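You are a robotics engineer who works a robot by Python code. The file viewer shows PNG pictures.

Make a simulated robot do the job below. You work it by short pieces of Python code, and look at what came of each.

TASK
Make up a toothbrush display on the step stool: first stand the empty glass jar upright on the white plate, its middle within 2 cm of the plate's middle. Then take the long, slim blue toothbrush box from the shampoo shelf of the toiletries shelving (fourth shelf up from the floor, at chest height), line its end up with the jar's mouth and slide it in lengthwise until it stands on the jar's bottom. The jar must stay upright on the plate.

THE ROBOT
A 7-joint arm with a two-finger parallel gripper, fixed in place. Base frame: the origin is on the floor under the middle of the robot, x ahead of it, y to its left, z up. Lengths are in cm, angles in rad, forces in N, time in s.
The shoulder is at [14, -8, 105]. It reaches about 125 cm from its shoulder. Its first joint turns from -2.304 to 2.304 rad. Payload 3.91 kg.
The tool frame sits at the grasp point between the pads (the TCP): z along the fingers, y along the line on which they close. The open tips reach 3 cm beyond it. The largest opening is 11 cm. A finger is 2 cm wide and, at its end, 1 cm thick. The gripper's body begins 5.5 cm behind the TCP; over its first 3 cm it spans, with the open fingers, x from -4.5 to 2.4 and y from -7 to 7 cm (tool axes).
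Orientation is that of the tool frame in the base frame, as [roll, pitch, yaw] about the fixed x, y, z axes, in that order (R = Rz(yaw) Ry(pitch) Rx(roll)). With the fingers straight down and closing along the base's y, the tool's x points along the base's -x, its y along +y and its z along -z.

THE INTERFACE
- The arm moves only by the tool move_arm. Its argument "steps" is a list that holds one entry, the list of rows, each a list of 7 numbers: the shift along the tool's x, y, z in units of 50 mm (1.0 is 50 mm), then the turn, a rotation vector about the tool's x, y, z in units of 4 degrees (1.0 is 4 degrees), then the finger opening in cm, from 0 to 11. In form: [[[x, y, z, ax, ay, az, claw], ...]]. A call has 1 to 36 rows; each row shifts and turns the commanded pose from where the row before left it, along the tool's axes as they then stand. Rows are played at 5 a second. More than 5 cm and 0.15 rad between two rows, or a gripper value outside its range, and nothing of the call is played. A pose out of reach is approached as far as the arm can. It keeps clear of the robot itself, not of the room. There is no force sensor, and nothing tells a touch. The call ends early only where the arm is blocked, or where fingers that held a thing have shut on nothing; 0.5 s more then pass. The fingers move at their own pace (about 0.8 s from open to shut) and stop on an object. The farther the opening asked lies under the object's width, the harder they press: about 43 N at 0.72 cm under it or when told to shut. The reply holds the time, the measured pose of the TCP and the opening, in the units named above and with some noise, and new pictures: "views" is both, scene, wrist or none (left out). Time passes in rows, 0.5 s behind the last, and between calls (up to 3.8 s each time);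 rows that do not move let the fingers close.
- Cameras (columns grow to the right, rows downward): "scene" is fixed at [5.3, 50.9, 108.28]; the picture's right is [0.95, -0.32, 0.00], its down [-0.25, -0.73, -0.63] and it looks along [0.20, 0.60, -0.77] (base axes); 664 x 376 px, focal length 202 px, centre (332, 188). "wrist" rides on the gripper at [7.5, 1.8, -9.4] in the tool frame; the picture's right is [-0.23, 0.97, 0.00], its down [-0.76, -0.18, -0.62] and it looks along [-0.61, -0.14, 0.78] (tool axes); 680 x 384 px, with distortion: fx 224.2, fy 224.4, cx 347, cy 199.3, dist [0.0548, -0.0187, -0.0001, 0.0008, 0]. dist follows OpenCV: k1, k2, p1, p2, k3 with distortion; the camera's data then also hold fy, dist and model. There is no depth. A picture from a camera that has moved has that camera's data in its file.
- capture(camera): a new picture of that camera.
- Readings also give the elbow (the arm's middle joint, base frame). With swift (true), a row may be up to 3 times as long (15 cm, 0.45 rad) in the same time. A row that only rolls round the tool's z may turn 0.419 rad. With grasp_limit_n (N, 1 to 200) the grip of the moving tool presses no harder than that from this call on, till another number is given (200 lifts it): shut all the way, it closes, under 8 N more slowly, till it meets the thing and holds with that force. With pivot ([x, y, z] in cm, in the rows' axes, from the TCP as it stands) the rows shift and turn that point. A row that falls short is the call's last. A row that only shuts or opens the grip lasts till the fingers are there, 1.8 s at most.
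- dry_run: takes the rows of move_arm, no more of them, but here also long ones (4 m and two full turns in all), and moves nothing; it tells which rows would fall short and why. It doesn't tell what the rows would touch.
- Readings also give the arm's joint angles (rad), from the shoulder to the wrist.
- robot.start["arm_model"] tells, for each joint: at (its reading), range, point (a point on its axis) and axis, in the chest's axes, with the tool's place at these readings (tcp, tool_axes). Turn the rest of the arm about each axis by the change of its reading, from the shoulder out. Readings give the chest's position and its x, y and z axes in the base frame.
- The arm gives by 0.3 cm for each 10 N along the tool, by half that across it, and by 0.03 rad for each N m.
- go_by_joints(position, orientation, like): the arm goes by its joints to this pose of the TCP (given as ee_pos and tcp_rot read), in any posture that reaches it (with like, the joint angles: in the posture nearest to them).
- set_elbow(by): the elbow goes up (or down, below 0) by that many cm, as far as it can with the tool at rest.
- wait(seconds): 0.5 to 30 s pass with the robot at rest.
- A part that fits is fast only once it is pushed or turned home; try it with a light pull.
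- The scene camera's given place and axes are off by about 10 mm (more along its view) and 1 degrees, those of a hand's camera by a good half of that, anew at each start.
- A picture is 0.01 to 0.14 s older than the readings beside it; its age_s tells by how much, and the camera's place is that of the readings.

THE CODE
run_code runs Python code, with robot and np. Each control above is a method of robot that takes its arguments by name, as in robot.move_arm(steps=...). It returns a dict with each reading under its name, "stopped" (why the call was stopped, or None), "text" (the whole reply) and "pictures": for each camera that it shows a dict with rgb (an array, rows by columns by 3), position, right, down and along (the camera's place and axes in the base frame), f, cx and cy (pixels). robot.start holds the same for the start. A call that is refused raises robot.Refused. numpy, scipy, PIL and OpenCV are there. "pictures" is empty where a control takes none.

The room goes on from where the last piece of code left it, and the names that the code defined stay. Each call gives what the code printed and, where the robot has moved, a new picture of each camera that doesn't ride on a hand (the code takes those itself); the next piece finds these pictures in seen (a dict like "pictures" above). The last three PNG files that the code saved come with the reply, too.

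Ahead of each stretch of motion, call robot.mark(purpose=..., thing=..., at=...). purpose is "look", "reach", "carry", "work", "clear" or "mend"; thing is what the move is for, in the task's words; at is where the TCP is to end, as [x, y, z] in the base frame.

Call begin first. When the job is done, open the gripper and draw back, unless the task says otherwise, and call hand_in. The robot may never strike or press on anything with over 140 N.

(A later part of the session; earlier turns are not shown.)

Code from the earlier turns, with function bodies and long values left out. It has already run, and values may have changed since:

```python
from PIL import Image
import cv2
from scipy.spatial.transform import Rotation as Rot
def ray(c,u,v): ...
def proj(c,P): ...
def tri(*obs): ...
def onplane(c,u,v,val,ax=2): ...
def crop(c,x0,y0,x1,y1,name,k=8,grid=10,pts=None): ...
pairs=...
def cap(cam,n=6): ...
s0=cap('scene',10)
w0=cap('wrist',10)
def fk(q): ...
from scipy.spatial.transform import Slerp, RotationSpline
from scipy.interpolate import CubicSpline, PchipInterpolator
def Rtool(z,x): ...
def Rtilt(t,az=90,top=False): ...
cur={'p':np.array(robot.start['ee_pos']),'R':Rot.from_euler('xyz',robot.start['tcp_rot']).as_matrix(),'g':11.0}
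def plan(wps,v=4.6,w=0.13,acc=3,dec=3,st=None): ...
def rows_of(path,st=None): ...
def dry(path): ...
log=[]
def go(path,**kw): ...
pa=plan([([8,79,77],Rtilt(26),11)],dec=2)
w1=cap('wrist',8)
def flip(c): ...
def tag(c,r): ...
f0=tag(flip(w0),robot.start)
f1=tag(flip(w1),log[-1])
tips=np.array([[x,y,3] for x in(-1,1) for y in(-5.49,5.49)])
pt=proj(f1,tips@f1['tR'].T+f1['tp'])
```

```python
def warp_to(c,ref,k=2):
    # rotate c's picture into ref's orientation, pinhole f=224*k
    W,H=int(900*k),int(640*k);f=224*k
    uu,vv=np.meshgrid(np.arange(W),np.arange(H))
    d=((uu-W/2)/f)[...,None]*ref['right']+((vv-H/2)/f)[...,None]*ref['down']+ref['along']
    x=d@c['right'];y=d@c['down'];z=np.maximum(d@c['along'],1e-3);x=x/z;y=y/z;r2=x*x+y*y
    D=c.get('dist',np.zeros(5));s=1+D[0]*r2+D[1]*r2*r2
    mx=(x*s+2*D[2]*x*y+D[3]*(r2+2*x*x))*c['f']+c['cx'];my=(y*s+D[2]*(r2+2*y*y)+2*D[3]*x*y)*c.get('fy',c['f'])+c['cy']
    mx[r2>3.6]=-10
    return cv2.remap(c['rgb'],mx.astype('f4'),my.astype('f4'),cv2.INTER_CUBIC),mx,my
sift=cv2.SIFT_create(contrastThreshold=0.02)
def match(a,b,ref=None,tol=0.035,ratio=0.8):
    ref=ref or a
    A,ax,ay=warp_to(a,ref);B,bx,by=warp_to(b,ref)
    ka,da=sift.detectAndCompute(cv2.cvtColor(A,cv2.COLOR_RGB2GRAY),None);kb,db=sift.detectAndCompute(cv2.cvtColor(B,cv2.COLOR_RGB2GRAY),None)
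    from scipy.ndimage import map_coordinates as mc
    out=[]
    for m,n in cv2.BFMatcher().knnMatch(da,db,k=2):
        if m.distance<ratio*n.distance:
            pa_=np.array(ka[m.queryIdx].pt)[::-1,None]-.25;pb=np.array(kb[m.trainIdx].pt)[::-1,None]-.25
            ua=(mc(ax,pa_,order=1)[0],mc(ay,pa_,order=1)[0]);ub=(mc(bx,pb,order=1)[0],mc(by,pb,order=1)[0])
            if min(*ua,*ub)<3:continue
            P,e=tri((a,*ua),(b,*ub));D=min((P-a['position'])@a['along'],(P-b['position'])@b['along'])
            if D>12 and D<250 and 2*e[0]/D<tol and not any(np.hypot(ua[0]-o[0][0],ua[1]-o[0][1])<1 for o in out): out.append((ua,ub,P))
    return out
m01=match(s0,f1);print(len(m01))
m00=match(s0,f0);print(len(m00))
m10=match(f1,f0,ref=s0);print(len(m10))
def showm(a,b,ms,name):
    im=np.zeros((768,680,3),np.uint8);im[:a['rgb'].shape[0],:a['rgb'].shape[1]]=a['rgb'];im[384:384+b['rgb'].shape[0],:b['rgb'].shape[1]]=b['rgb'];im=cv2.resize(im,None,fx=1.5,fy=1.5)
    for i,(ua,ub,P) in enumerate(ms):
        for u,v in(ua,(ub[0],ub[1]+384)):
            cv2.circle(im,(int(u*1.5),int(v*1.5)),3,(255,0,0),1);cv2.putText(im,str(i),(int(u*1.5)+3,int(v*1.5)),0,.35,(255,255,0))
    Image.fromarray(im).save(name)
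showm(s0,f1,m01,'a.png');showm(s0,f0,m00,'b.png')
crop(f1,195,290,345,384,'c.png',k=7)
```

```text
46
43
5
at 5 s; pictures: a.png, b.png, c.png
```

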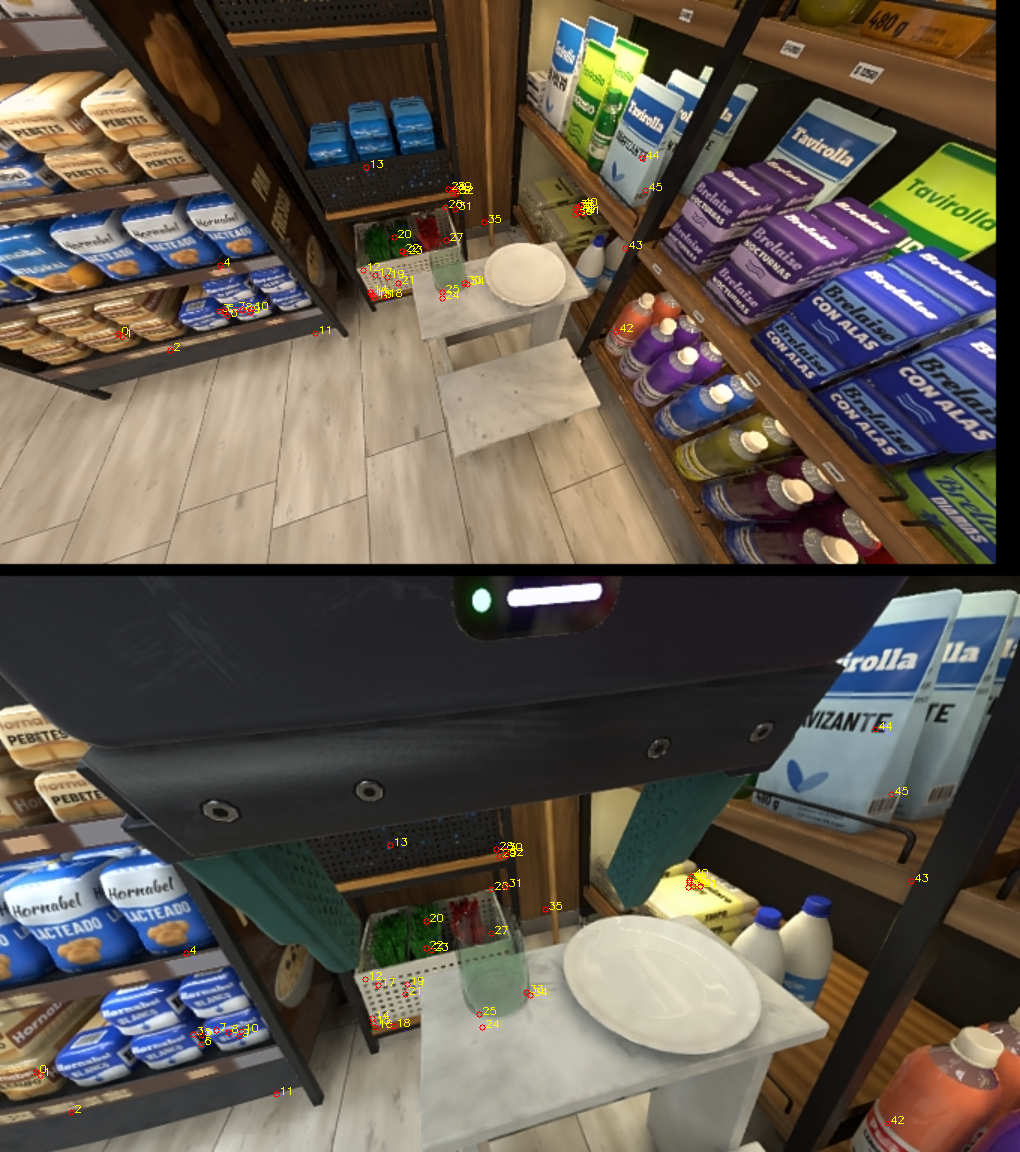

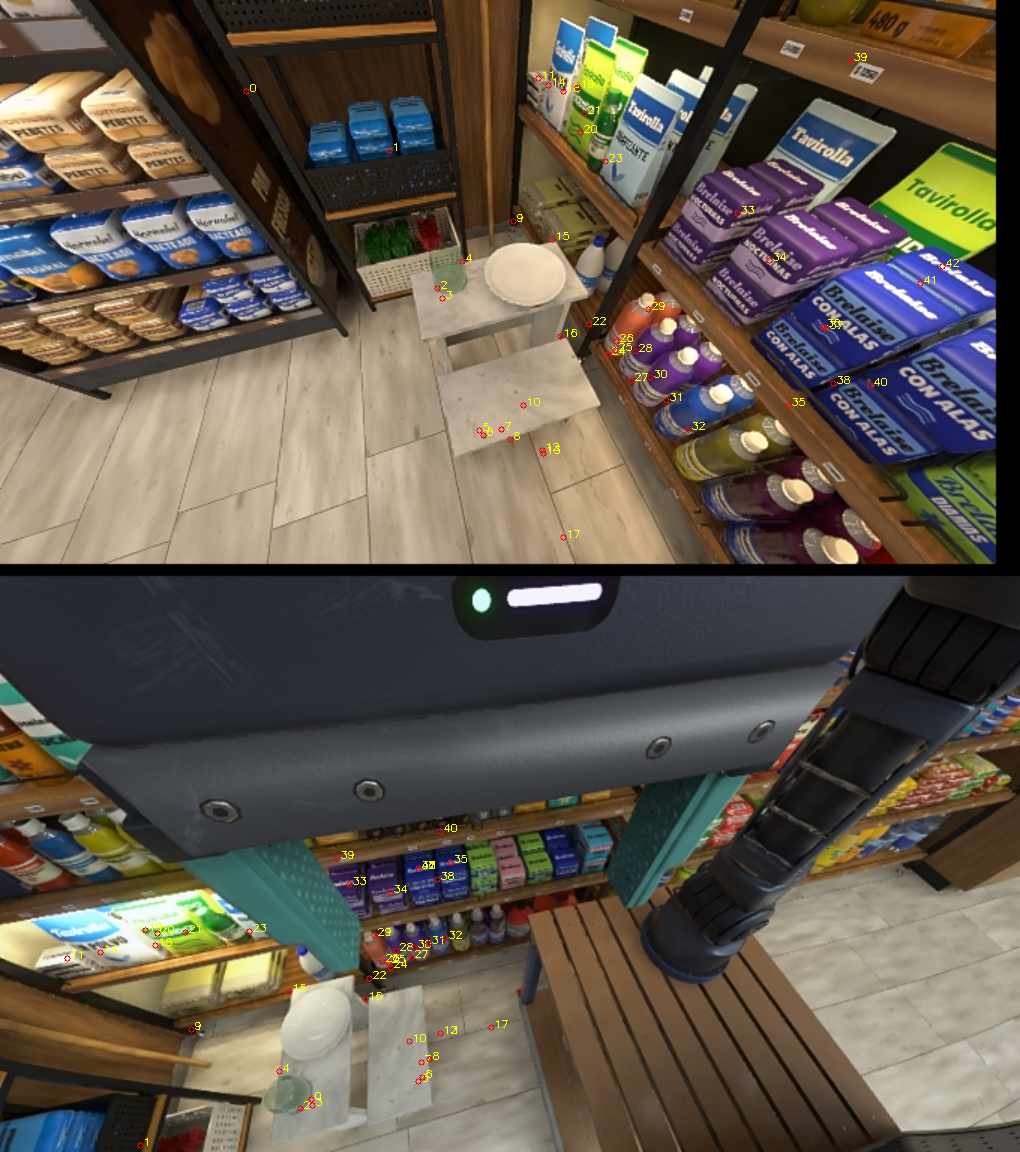

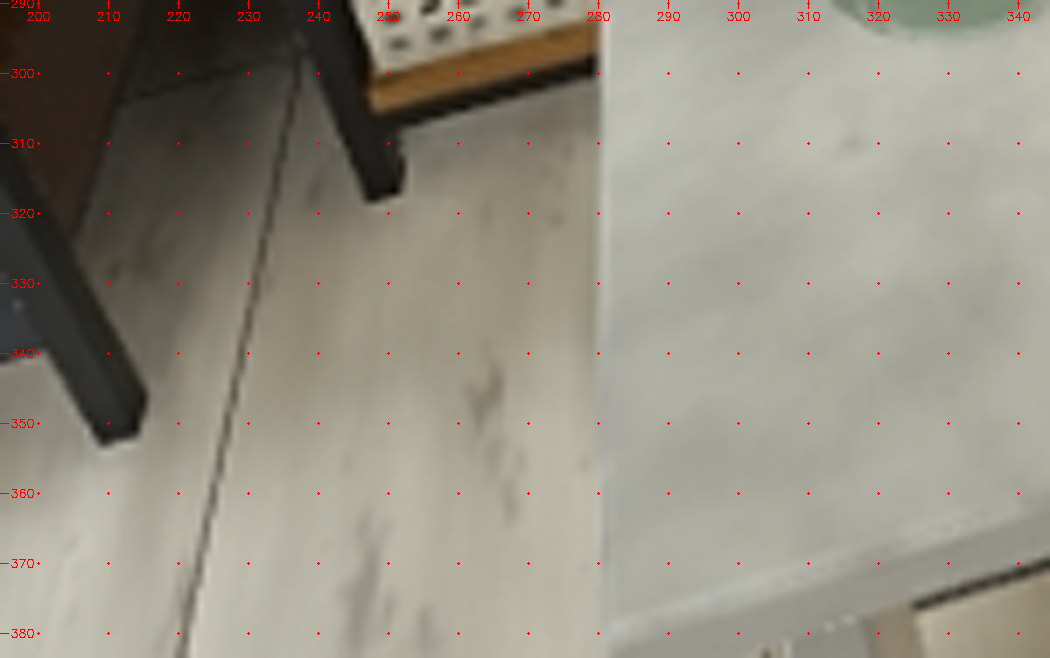

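```python
from scipy.optimize import least_squares
def fl(p): return (679-p[0],383-p[1])
cams={'s':s0,'f0':f0,'f1':f1}
F=[]  # (obs, plane, sigma)
for k,u1 in dict(top_near_left=(281,380.5),top_far_left=(281,266.8),top_far_right=(459.5,224.8),top_near_right=(553,299)).items():
    F.append(([('s',*pairs[k][0]),('f0',*fl(pairs[k][1])),('f1',*u1)],'top',.7))
for k in['low_nl','low_fl','low_nr','sp2','sp3','sp1b','sp1c','sp4']:
    F.append(([('s',*pairs[k][0]),('f0',*fl(pairs[k][1]))],'low',.4 if k[0]=='s' else .7))
F.append(([('s',377,225),('f0',*fl((433.7,102))),('f1',504.5,376)],'low',.7))
F.append(([('s',297,137.7),('f1',327.7,208)],None,.5));F.append(([('s',306.3,163.3),('f1',340.3,241)],None,.5))
F.append(([('s',327,163.5),('f0',140.5,325)],'floor',1.))
F.append(([('s',296.3,287.3),('f0',*fl((407,15.6)))],'floor',3.))
for i in (0,1,2,3,4,7,8,9,10,11,13,20,22,24,28,29,33,34,35,37,38,42,44,45): F.append(([('s',*m01[i][0]),('f1',*m01[i][1])],'top' if i==24 else None,.8))
for i in (9,10,12,17,21,24,26,27,28,29,33,34,36,38): F.append(([('s',*m00[i][0]),('f0',*m00[i][1])],'floor' if i in(12,17) else None,.8))
def corr(c,x):
    d=dict(c)
    if 'tR' in c: dR=Rot.from_rotvec(c['tR']@x[9:12]).as_matrix();d['position']=c['position']+c['tR']@x[6:9]
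    else: dR=Rot.from_rotvec(x[3:6]).as_matrix();d['position']=c['position']+x[:3]
    for k in('right','down','along'):d[k]=dR@c[k]
    return d
def pj(c,P):
    P=np.atleast_2d(P)-c['position'];z=P@c['along'];x=P@c['right']/z;y=P@c['down']/z;r2=x*x+y*y
    D=c.get('dist',np.zeros(5));s=1+D[0]*r2+D[1]*r2*r2
    return np.stack([(x*s+2*D[2]*x*y+D[3]*(r2+2*x*x))*c['f']+c['cx'],(y*s+D[2]*(r2+2*y*y)+2*D[3]*x*y)*c.get('fy',c['f'])+c['cy']],1)
tipobs=np.array([[404.3,198.5],[239.8,230],[416,221],[238.5,260]])
def BA(F,cams,usetips=True,verbose=True):
    names=list(cams);nw=len(names)
    P0=np.array([tri(*[(cams[n],u,v) for n,u,v in o])[0] for o,_,_ in F])
    idx={n:[(i,u,v,s) for i,(o,_,s) in enumerate(F) for m,u,v in o if m==n] for n in names};idx={n:np.array(a) for n,a in idx.items() if a}
    def cc(x,n):
        c=corr(cams[n],x)
        if n!='s':
            e=x[14+6*names.index(n):][:6];dR=Rot.from_rotvec(e[3:]).as_matrix();c['position']=c['position']+e[:3]
            for k in('right','down','along'):c[k]=dR@c[k]
        return c
    def rob(e): 
        n=np.linalg.norm(e,axis=1,keepdims=True)+1e-9;return e/n*np.sqrt(4*np.log1p(n*n/4))
    def res(x):
        P=x[14+6*nw:].reshape(-1,3);r=[x[:3]/1.2,x[3:6]/.0175,x[6:9]/.6,x[9:12]/.01,(x[14:14+6*nw].reshape(-1,6)/np.array([.04]*3+[.0012]*3)).ravel()]
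        for n,a in idx.items(): r.append(rob((pj(cc(x,n),P[a[:,0].astype(int)])-a[:,1:3])/a[:,3:]).ravel())
        r.append([(P[i,2]-{'top':x[12],'low':x[13],'floor':0}[p])/.15 for i,(o,p,s) in enumerate(F) if p])
        if usetips: r.append(((pj(corr(f1,x),tips@f1['tR'].T+f1['tp'])-tipobs)/np.array([1.5,4])).ravel())
        return np.concatenate(r)
    so=least_squares(res,np.r_[np.zeros(12),51,26,np.zeros(6*nw),P0.ravel()],x_scale='jac',max_nfev=60)
    x=so.x;sd=np.sqrt(np.diag(np.linalg.pinv(so.jac.T@so.jac)))
    P=x[14+6*nw:].reshape(-1,3)
    if verbose:
        print('cost',so.cost,'\n',x[:14].round(3),'\n',sd[:14].round(3));print(P[:4].round(2))
        for n,a in idx.items(): print(n,np.linalg.norm(pj(cc(x,n),P[a[:,0].astype(int)])-a[:,1:3],axis=1).round(1))
        print('tips',(pj(corr(f1,x),tips@f1['tR'].T+f1['tp'])-tipobs).round(1).tolist())
    return x[:14],P
np.set_printoptions(suppress=True,linewidth=160)
X,P=BA(F,cams,False);X,P=BA(F,cams,True)
```

```text
cost 52.28872705383575 
 [ 0.051 -0.599 -1.781  0.009  0.    -0.    -1.345 -0.356  0.086 -0.006  0.008  0.008 48.971 24.729] 
 [0.506 0.439 0.576 0.004 0.005 0.008 0.333 0.398 0.52  0.004 0.003 0.008 0.645 1.075]
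[[  0.    85.94  49.  ]
 [  0.05 104.63  48.97]
 [ 39.67 104.47  48.94]
 [ 39.65  85.64  48.98]]
s [0.6 0.1 0.3 0.8 0.1 0.2 0.2 0.  0.1 0.  0.1 0.  0.4 0.2 0.1 1.4 0.4 0.2 0.2 2.4 1.3 6.2 1.6 1.2 0.9 1.2 2.6 4.8 2.1 1.7 1.  0.1 1.4 0.1 0.2 0.9 2.  1.5 1.
 0.6 0.3 0.6 0.1 0.5 0.3 0.3 0.2 0.6 0.  0.1 0.  0.5 0.2 0.2 0.3]
f0 [0.5 0.1 0.5 0.3 0.1 0.1 0.3 0.  0.1 0.  0.1 0.1 0.8 0.5 0.3 0.4 0.1 0.9 2.7 0.3 0.3 1.1 0.  0.1 0.  1.3 0.7 0.5 2.5]
f1 [0.1 0.  0.4 0.3 0.3 0.2 0.  0.1 0.1 0.5 0.6 0.3 0.6 0.6 0.5 0.6 0.4 0.4 0.6 0.6 0.4 0.1 0.7 0.  0.1 0.6 0.5 0.5 0.3 0.3 0.1]
tips [[0.1, -4.3], [-6.2, 0.4], [2.6, -0.9], [-6.2, 3.5]]
cost 54.231848599600845 
 [-0.161 -0.887 -1.416  0.008 -0.002 -0.002 -1.142 -0.133 -0.403 -0.002  0.007  0.009 49.407 25.343] 
 [0.376 0.307 0.333 0.004 0.005 0.006 0.115 0.084 0.131 0.002 0.003 0.006 0.352 0.886]
[[ -0.05  85.56  49.43]
 [  0.03 104.24  49.4 ]
 [ 39.66 104.07  49.38]
 [ 39.6   85.21  49.42]]
s [0.6 0.2 0.3 0.8 0.1 0.2 0.2 0.  0.  0.  0.1 0.1 0.4 0.2 0.1 1.7 0.6 0.1 0.1 2.3 1.5 6.3 1.8 1.4 1.1 1.4 2.5 4.7 2.3 1.5 0.9 0.1 1.4 0.  0.2 0.9 1.8 1.3 1.
 0.7 0.3 0.7 0.1 0.6 0.3 0.4 0.2 0.6 0.  0.1 0.  0.5 0.2 0.1 0.3]
f0 [0.4 0.2 0.6 0.4 0.1 0.1 0.3 0.1 0.1 0.  0.1 0.1 0.8 0.5 0.5 0.5 0.2 1.1 2.9 0.4 0.3 1.1 0.  0.1 0.  1.6 0.4 0.3 2.7]
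f1 [0.1 0.  0.4 0.3 0.3 0.1 0.1 0.1 0.1 0.5 0.6 0.3 0.6 0.6 0.6 0.6 0.4 0.4 0.6 0.6 0.3 0.1 0.7 0.  0.1 0.6 0.5 0.5 0.3 0.3 0.1]
tips [[-0.8, -2.6], [-0.6, 0.6], [1.1, -0.1], [0.1, 2.4]]
at 5 s; pictures: none, as the robot has not moved
```

```python
C={n:corr(c,X) for n,c in cams.items()}
rim={'f1':[(375.3,256),(420,225.6),(507,287),(461,318.5),(380,278),(390,289.7),(400,298),(420,310),(490,311),(500,265),(480,244.5),(460,233),(390,233),(380,242)],
's':[(322.3,181),(376.8,183),(348,161.5),(351,203.5),(330,168),(370,170),(330,195),(370,197)],
'f0':[fl(p) for p in[(445.8,91),(492.5,78),(476,60.6),(462,108.8),(460,67),(480,101),(450,103.5),(489,67)]]}
def cres(x,obs): return np.array([np.linalg.norm((lambda o,d:(o+d*(x[2]-o[2])/d[2]))(*ray(C[n],*p))[:2]-x[:2])-x[3] for n,ps in obs.items() for p in ps])
so=least_squares(cres,[26,95,52,9.5],args=(rim,));print(so.x,so.fun.round(2));plate=so.x
# jar: silhouette rays tangent to a vertical cylinder
sil={'f1':[(303,250,-1),(305,262,-1),(306.8,272,-1),(351,250,1),(352.3,262,1),(352.8,274,1)],'s':[(285.6,170,-1),(287.3,181,-1),(309.5,179,1),(310.6,186,1)],'f0':[(*fl((485,24.3)),0),(*fl((486,50.3)),0)]}
def jres(x,sil):
    r=[]
    for n,ps in sil.items():
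        for u,v,_ in ps:
            o,d=ray(C[n],u,v);nn=np.array([d[1],-d[0]]);nn/=np.linalg.norm(nn);r.append(abs((x[:2]-o[:2])@nn)-x[2])
    return np.array(r)
so=least_squares(jres,[9,98,3.8],args=(sil,));print(so.x,so.fun.round(2));jar=so.x
print('base front',onplane(C['f1'],330,295,X[12]),onplane(C['s'],299,195.5,X[12]),onplane(C['f0'],*fl((471,41)),X[12]))
print('top',tri((C['s'],296.3,168.8),(C['f0'],*fl((493,37))),(C['f1'],322.5,231)))
def circ(c,r,n=40): a=np.linspace(0,2*np.pi,n,endpoint=False);return np.array(c)+r*np.stack([np.cos(a),np.sin(a),0*a],1)
pts=np.r_[circ([*jar[:2],X[12]+.5],jar[2]),circ([*jar[:2],X[12]+10.5],jar[2]-.7)]
crop(f1,270,200,400,310,'a.png',k=8,pts=pj(C['f1'],pts),grid=0)
crop(f0,165,320,220,370,'b.png',k=16,pts=pj(C['f0'],pts),grid=0)
```

```text
[27.00606742 94.977681   51.31780992 10.02292892] [-0.08 -0.1   0.13  0.1   0.19  0.08  0.04  0.13  0.02  0.08  0.08  0.21 -0.09 -0.06 -0.02 -0.01  0.32  0.25 -0.22 -0.08 -0.27  0.06 -0.14  0.13  0.06 -0.18
  0.   -0.   -0.49 -0.13]
[ 9.16254812 98.75752265  3.94366632] [ 0.03  0.12  0.18  0.14  0.17  0.05 -0.38 -0.03 -0.18 -0.11  0.08 -0.08]
base front [ 8.18 95.17 49.41] [ 7.95 95.71 49.41] [ 9.7  95.16 49.41]
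top (array([ 8.89, 98.72, 59.83]), [np.float64(0.19), np.float64(0.16), np.float64(0.11)])
at 5 s; pictures: a.png, b.png
```

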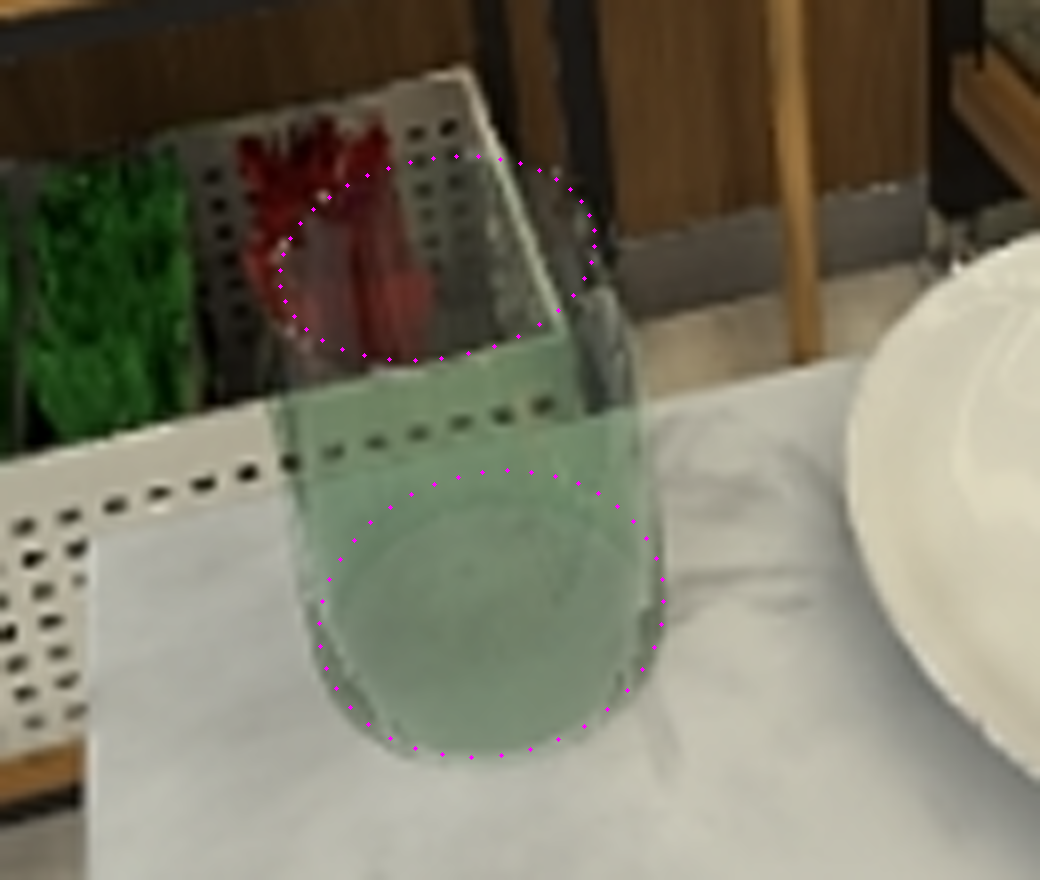

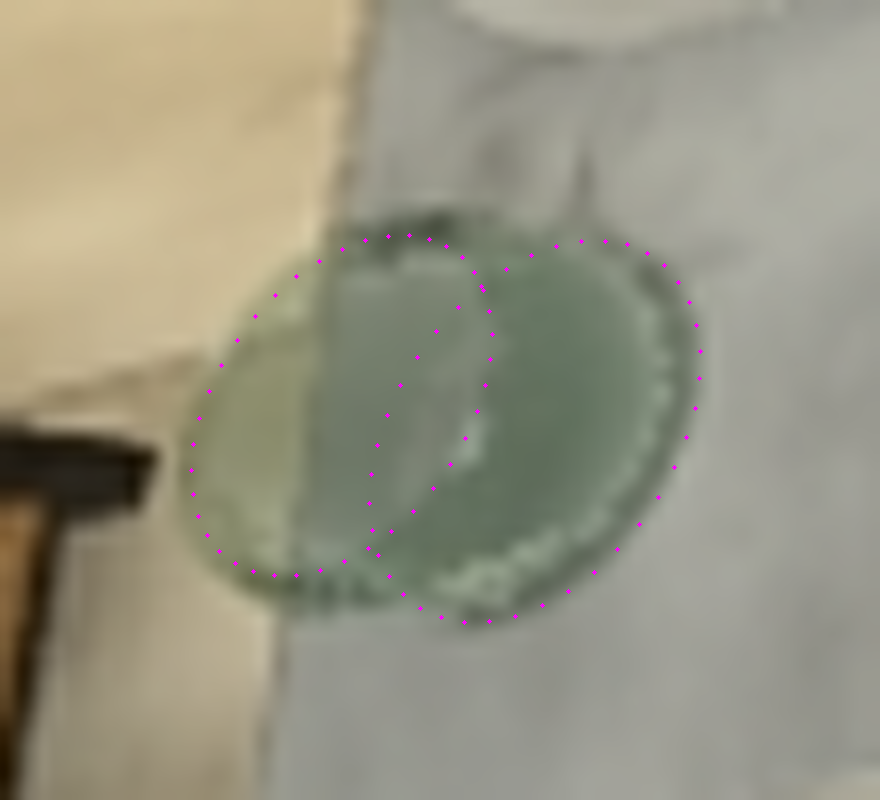

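```python
Rg=Rtilt(45);pg=np.array([9.1,98.0,56.7])
pa=plan([(pg-9*Rg[:,2],Rg,11),(pg,Rg,11)],v=3.6,acc=2,dec=4)
dry(pa)
r=go(pa)
f2=tag(flip(cap('wrist',8)),r);cams['f2']=f2;C['f2']=corr(f2,X)
pts=np.r_[circ([*jar[:2],X[12]+.5],jar[2]),circ([*jar[:2],X[12]+10.5],jar[2]-.7),circ(plate[:3],plate[3],60)]
crop(f2,0,0,680,384,'a.png',k=2,pts=pj(C['f2'],pts),grid=0)
```

```text
11 rows: every row is in reach
t: 7.7
ee_pos: [9.07, 97.91, 56.56]
tcp_rot: [3.14, 0.787, -1.568]
gripper_width: 10.98
joint angles: [-1.684, 1.501, -0.134, 0.895, -0.585, -0.044, 0.75]
elbow: [8.41, 45.98, 104.7]
joints allow a turn about the tool's z of: [5.236, -4.712]
chest position: [13.93, 0.01, 104.94]
chest axes: [[1.0, 0.0, 0.0], [0.0, 1.0, -0.0001], [0.0, 0.0001, 1.0]] 
stopped None | pos err [-0.03 -0.09 -0.14] rot err [0.002 0.001 0.004]
at 8 s; pictures: scene, a.png
```

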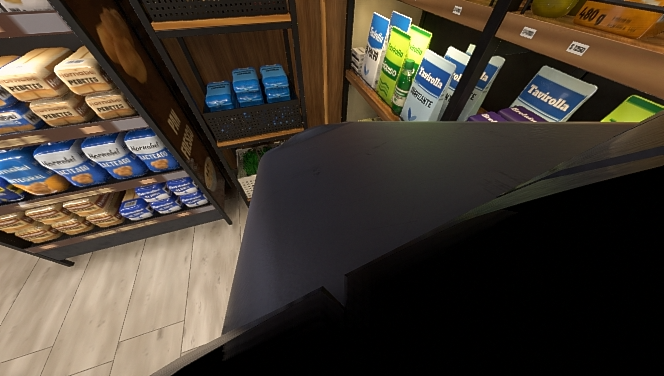

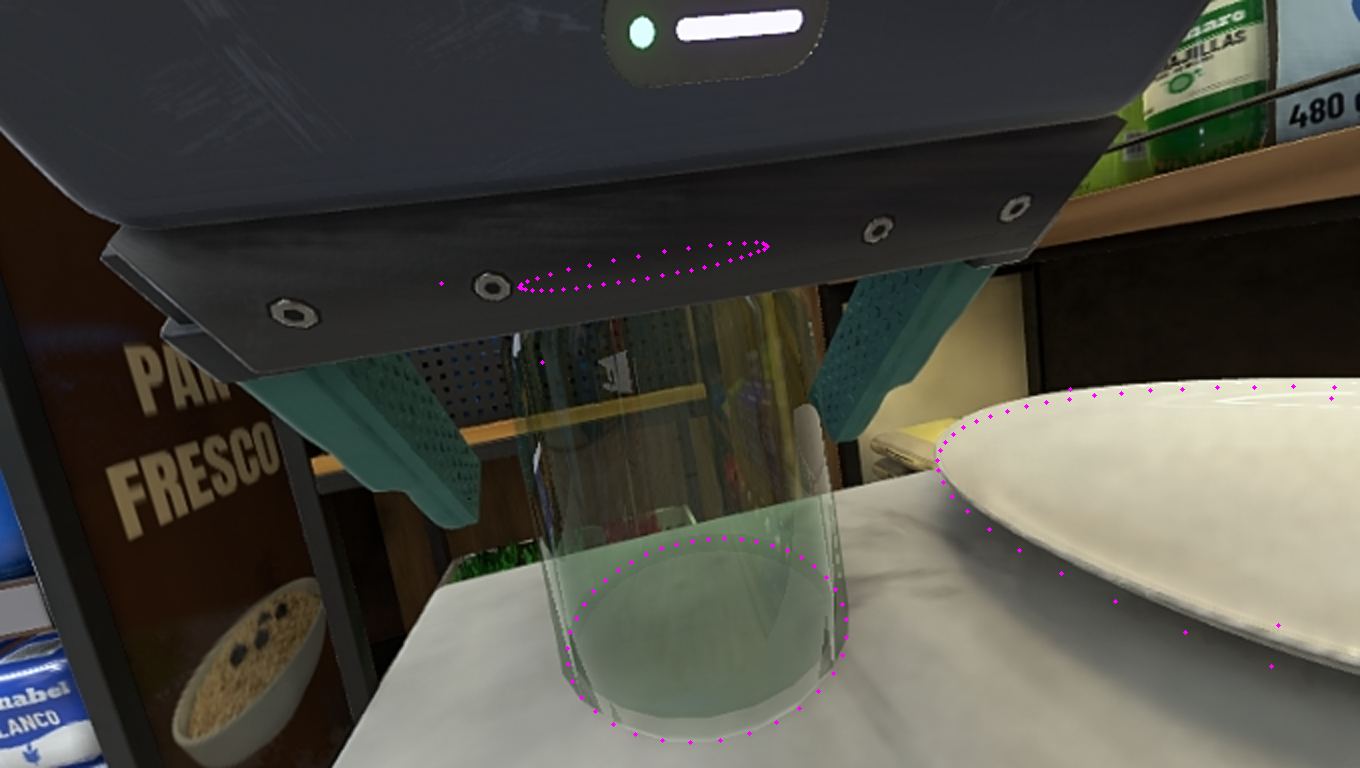

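```python
crop(f2,410,170,680,360,'a.png',k=5)
crop(f2,160,230,440,384,'b.png',k=5)
```

```text
at 8 s; pictures: a.png, b.png
```

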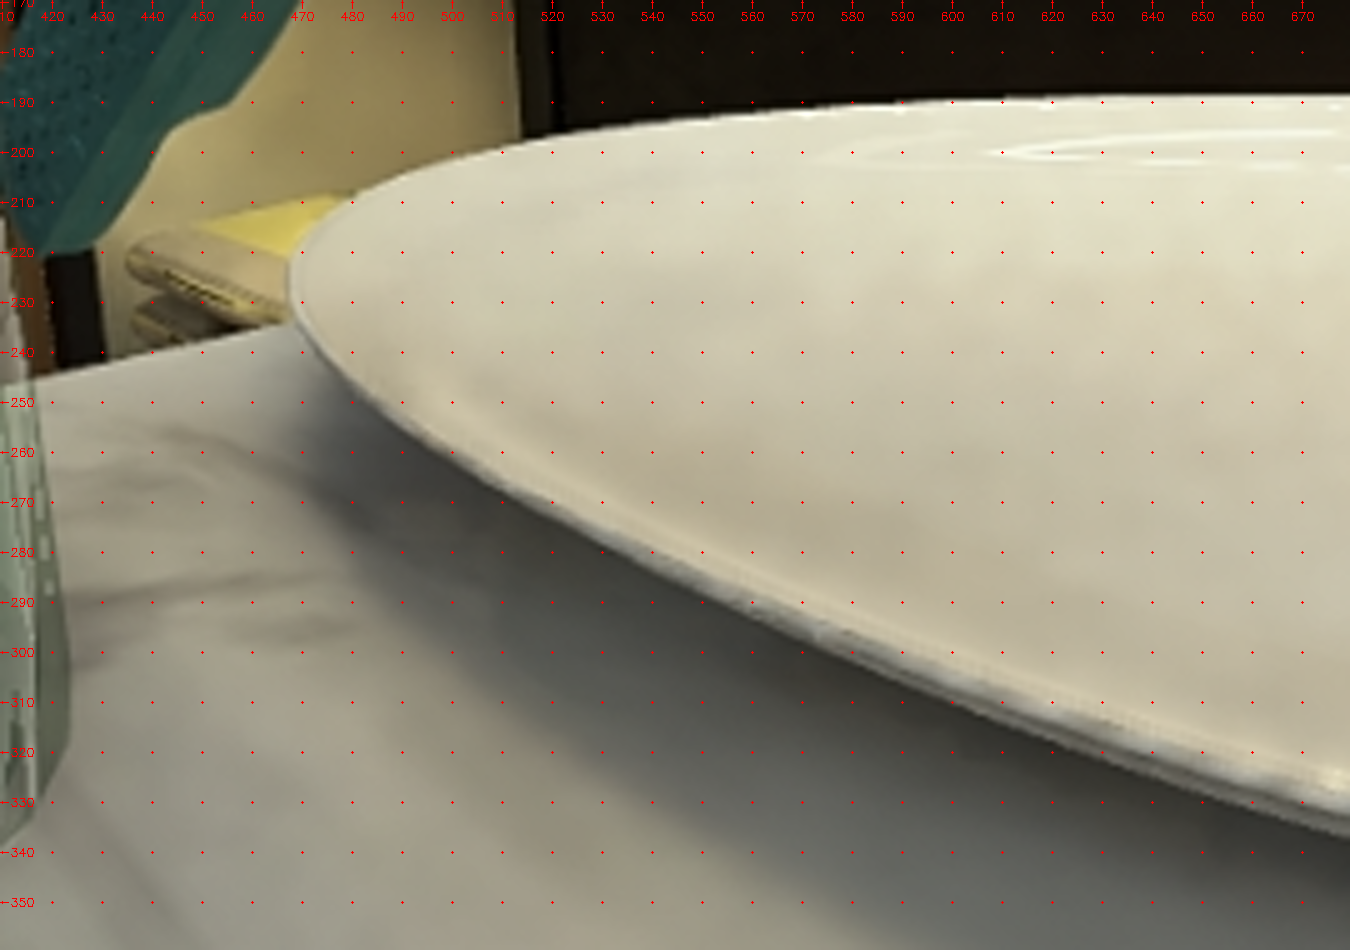

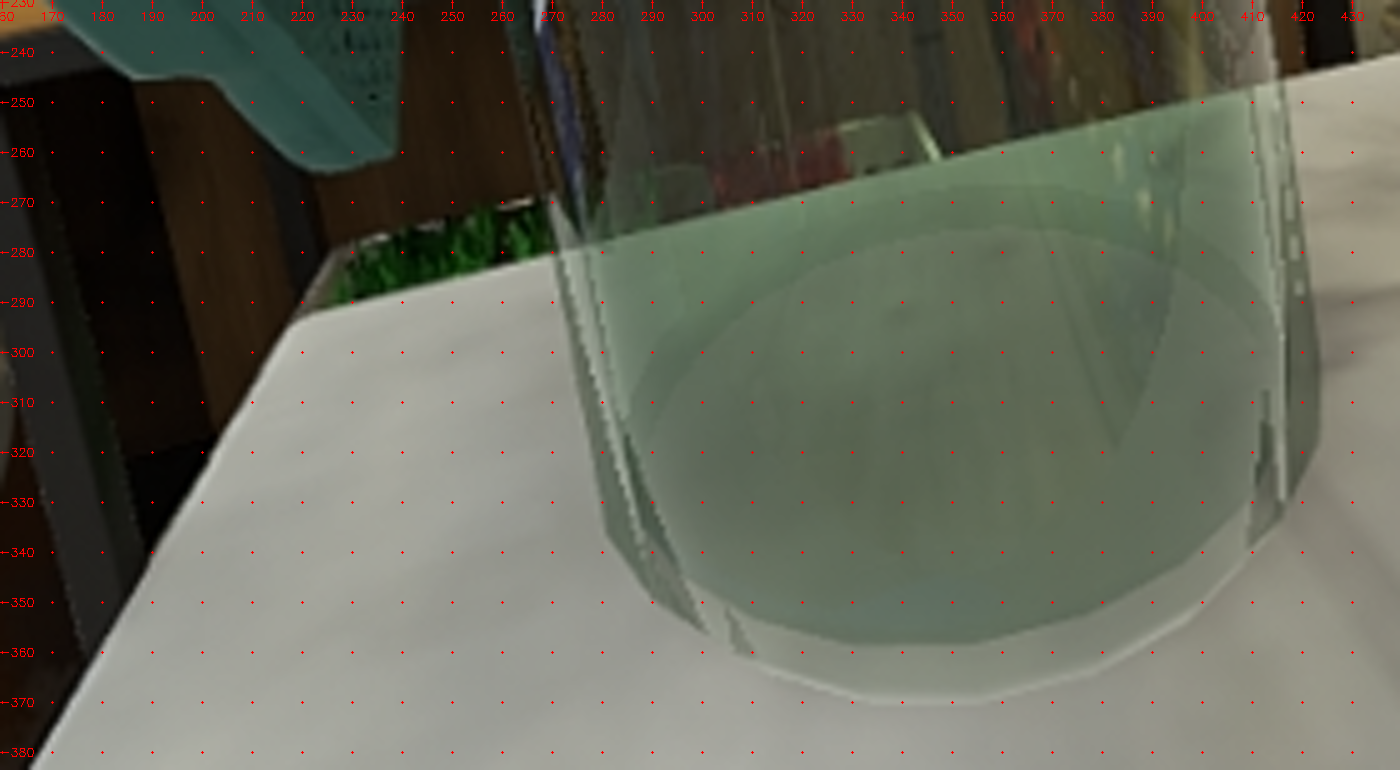

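```python
F[1][0].append(('f2',218,293.5));F[13][0].append(('f2',342,252))
X,P=BA(F,cams,True)
C={n:corr(c,X) for n,c in cams.items()}
rim['f2']=[(467.2,225),(480,208.3),(500,201),(540,194.3),(600,189.7),(660,188.5),(480,245.5),(510,267),(560,292),(620,316),(670,332.5)]
so=least_squares(cres,[26,95,52,9.5],args=(rim,),loss='soft_l1',f_scale=.1);print(so.x,so.fun.round(2));plate=so.x
sil['f2']=[(262.3,240,-1),(274,300,-1),(279.7,330,-1),(416.5,250,1),(421.5,285,1)]
so=least_squares(jres,[9,98,3.8],args=(sil,),loss='soft_l1',f_scale=.1);print(so.x,so.fun.round(2));jar=so.x
jb={'f2':[(289.5,349),(307,360.5),(333,369.7),(357,369.7),(378,364),(397,354),(416,333)],'f1':[(330,295),(320,293.7),(340,293),(348,288)]}
so=least_squares(lambda x:cres([*x,jar[2]-.1],jb),[9,98,50]);print(so.x,so.fun.round(2))
for p in[(166,383),(200,324),(350,261),(460,235)]:print(onplane(C['f2'],*p,X[12]))
# plate's flat well in f1
well={'f1':[(425,246),(445,250),(458,257.5),(465,265),(469,278),(466,287),(445,294),(425,290),(412,283),(401,268)]}
so=least_squares(lambda x:cres([*plate[:2],*x],well),[50,5]);print('well',so.x,so.fun.round(2))
```

```text
cost 58.405264756860205 
 [ 0.089 -0.641 -1.196  0.005 -0.002  0.003 -1.07  -0.161 -0.44  -0.001  0.004  0.004 49.792 25.639] 
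 [0.374 0.305 0.339 0.004 0.005 0.005 0.113 0.078 0.129 0.002 0.003 0.005 0.228 0.851]
[[  0.06  85.42  49.81]
 [  0.04 104.05  49.81]
 [ 39.5  104.11  49.76]
 [ 39.49  85.32  49.79]]
s [0.7 0.3 0.3 0.8 0.1 0.2 0.2 0.1 0.  0.  0.1 0.1 0.1 0.6 0.  1.5 0.7 0.3 0.3 1.8 2.3 6.7 2.7 2.4 2.  2.4 2.  4.4 2.7 1.1 0.9 0.  1.5 0.  0.2 0.6 1.3 0.9 1.3
 0.6 0.3 0.7 0.1 0.6 0.3 0.5 0.2 0.6 0.  0.1 0.  0.5 0.2 0.1 0.3]
f0 [0.2 0.3 0.6 0.2 0.2 0.1 0.3 0.1 0.1 0.1 0.1 0.1 0.6 0.5 0.6 0.5 0.2 1.1 2.8 0.5 0.3 1.1 0.  0.2 0.  1.5 0.5 0.4 2.6]
f1 [0.1 0.4 0.3 0.2 0.2 1.2 0.  0.2 0.2 0.5 0.6 0.2 0.5 0.6 0.6 0.6 0.5 0.4 0.5 0.5 0.3 0.  0.7 0.  0.1 0.4 0.5 0.4 0.3 0.3 0.1]
f2 [0.2 0.1]
tips [[-0.9, -2.1], [-0.2, 0.2], [0.8, 0.5], [0.3, 1.8]]
[26.78214773 94.74851291 51.92742984  9.95523115] [-0.11 -0.19  0.03  0.1   0.19  0.1   0.07  0.16 -0.02 -0.05 -0.05  0.09 -0.17 -0.12 -0.11  0.03  0.29  0.18 -0.28 -0.03 -0.37  0.05 -0.24  0.26  0.04 -0.08
 -0.09  0.18 -0.51 -0.06  0.05  0.19  0.21  0.04 -0.02 -0.02 -0.04 -0.02  0.    0.01 -0.  ]
[ 9.10006155 98.43947471  3.95395836] [-0.03  0.05  0.1   0.09  0.12  0.02 -0.48 -0.13 -0.16 -0.09  0.1  -0.18 -0.01  0.01  0.02  0.03  0.05]
[ 9.10202543 98.03748928 50.5839512 ] [ 0.   -0.05  0.02  0.03  0.   -0.03 -0.11 -0.04  0.04  0.02  0.11]
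[ 0.02 97.17 49.79]
[ -0.   100.94  49.79]
[ 10.48 104.15  49.79]
[ 20.79 104.29  49.79]
well [50.41620621  5.38280185] [-0.13 -0.02  0.07  0.06  0.01  0.07 -0.09 -0.07  0.04  0.05]
at 8 s; pictures: none, as the robot has not moved
```

```python
r=go([(cur['p'],cur['R'],0)],grasp_limit_n=28)
f3=tag(flip(cap('wrist',4)),r)
crop(f3,0,0,680,384,'a.png',k=2,grid=0)
if 7<r['gripper_width']<8.6:
    off=np.array([plate[0]-9.1,plate[1]-98.35,0])
    robot.mark(purpose='carry',thing='empty glass jar',at=list(pg+off+[0,0,.4]))
    pa=plan([(pg+off*.1+[0,0,4.3],Rg,0),(pg+off*.5+[0,0,5.2],Rg,0),(pg+off*.93+[0,0,3.8],Rg,0),(pg+off+[0,0,1.3],Rg,0)],v=2.6,acc=2,dec=3)
    r=go(pa)
    f4=tag(flip(cap('wrist',8)),r)
    crop(f4,0,0,680,384,'b.png',k=2,grid=0,pts=pj(corr(f4,X),np.r_[circ(plate[:3],plate[3],60),circ([*plate[:2],50.4],5.4)]))
```

```text
t: 9.5
ee_pos: [8.96, 98.05, 56.69]
tcp_rot: [3.137, 0.789, -1.568]
gripper_width: 7.78
joint angles: [-1.679, 1.501, -0.126, 0.892, -0.588, -0.04, 0.747]
elbow: [8.74, 45.94, 104.32]
joints allow a turn about the tool's z of: [5.236, -4.712]
chest position: [13.93, 0.01, 104.94]
chest axes: [[1.0, 0.0, 0.0], [0.0, 1.0, -0.0001], [0.0, 0.0001, 1.0]] 
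stopped None | pos err [-0.14  0.05 -0.01] rot err [0.004 0.003 0.006]
t: 12.1
ee_pos: [25.82, 94.64, 59.78]
tcp_rot: [3.14, 0.785, -1.571]
gripper_width: 5.43
joint angles: [-1.44, 1.391, -0.007, 1.072, -0.782, -0.143, 0.686]
elbow: [21.06, 45.79, 110.43]
joints allow a turn about the tool's z of: [5.411, -4.363]
chest position: [13.93, 0.01, 104.94]
chest axes: [[1.0, 0.0, 0.0], [0.0, 1.0, -0.0001], [0.0, 0.0001, 1.0]]
stopped in row 10: the held thing left the tool; the commanded pose is now the measured one 
stopped stopped in row 10: the held thing left the tool; the commanded pose is now the measured one | pos err [-0.96  0.24  1.78] rot err [-0.     0.001  0.001]
at 13 s; pictures: scene, a.png, b.png
```

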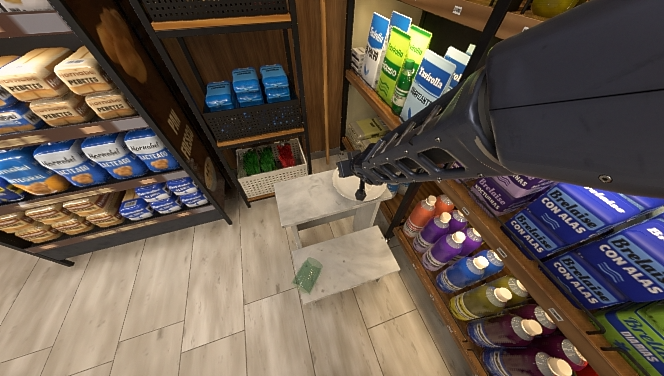

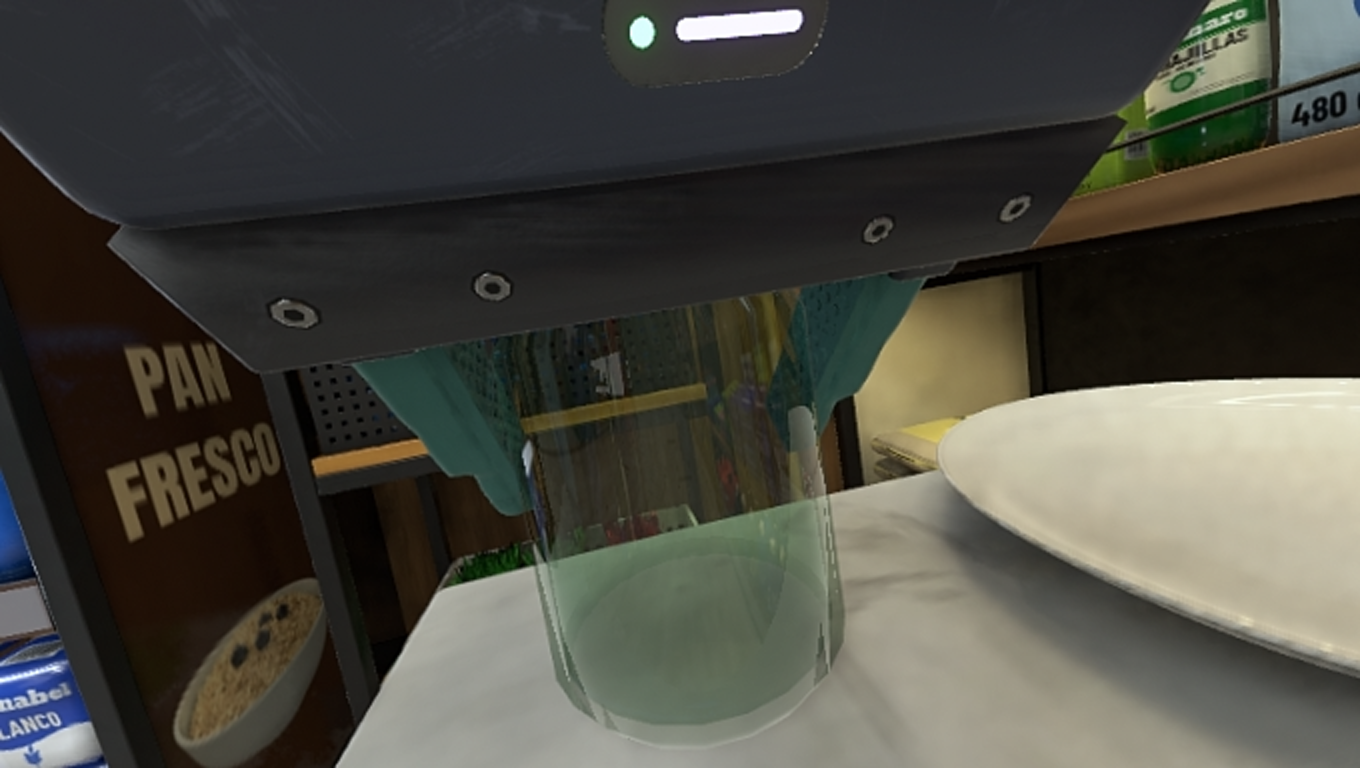

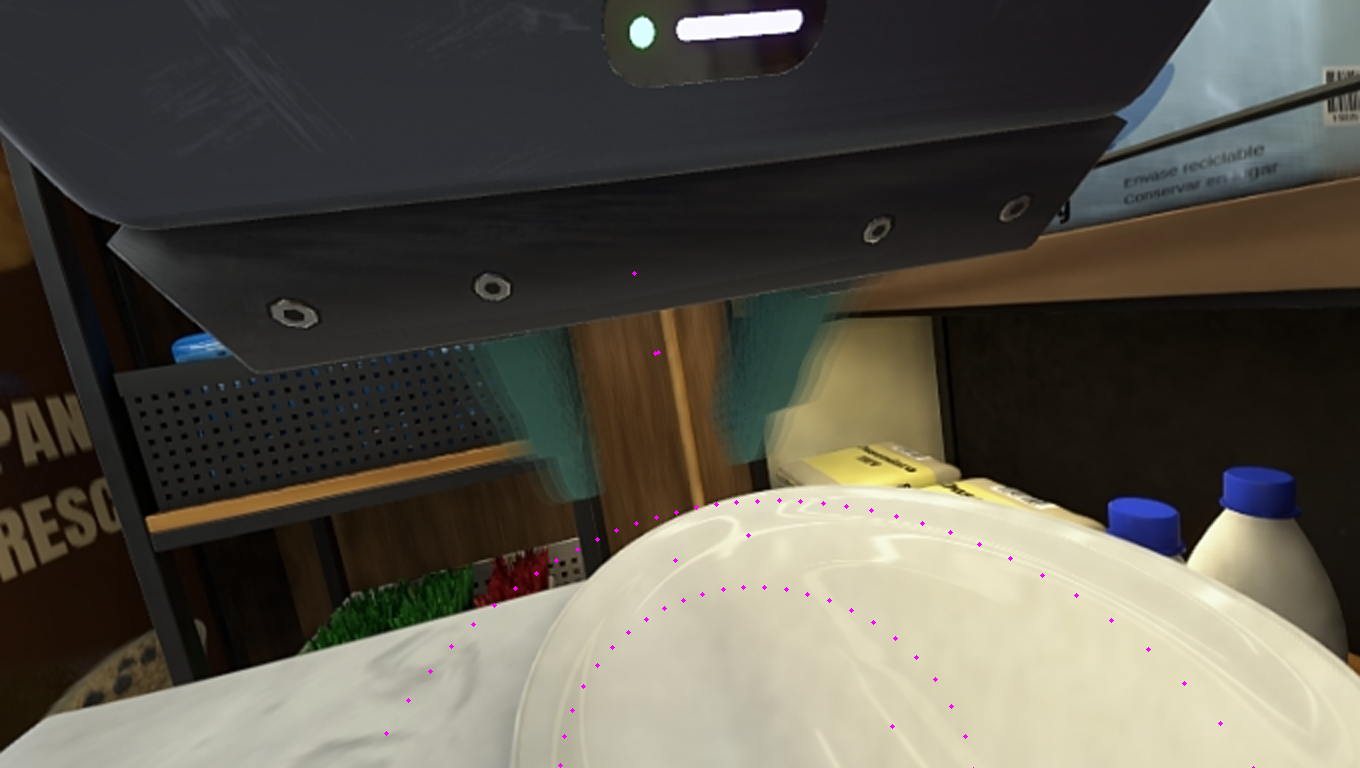

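```python
s_fall=seen['scene']
s1=cap('scene',8)
f5=tag(flip(cap('wrist',8)),log[-1])
crop(s1,230,130,440,376,'a.png',k=5)
crop(s_fall,230,130,440,376,'b.png',k=4)
crop(f5,0,0,680,384,'c.png',k=2,grid=0)
```

```text
at 14 s; pictures: a.png, b.png, c.png
```

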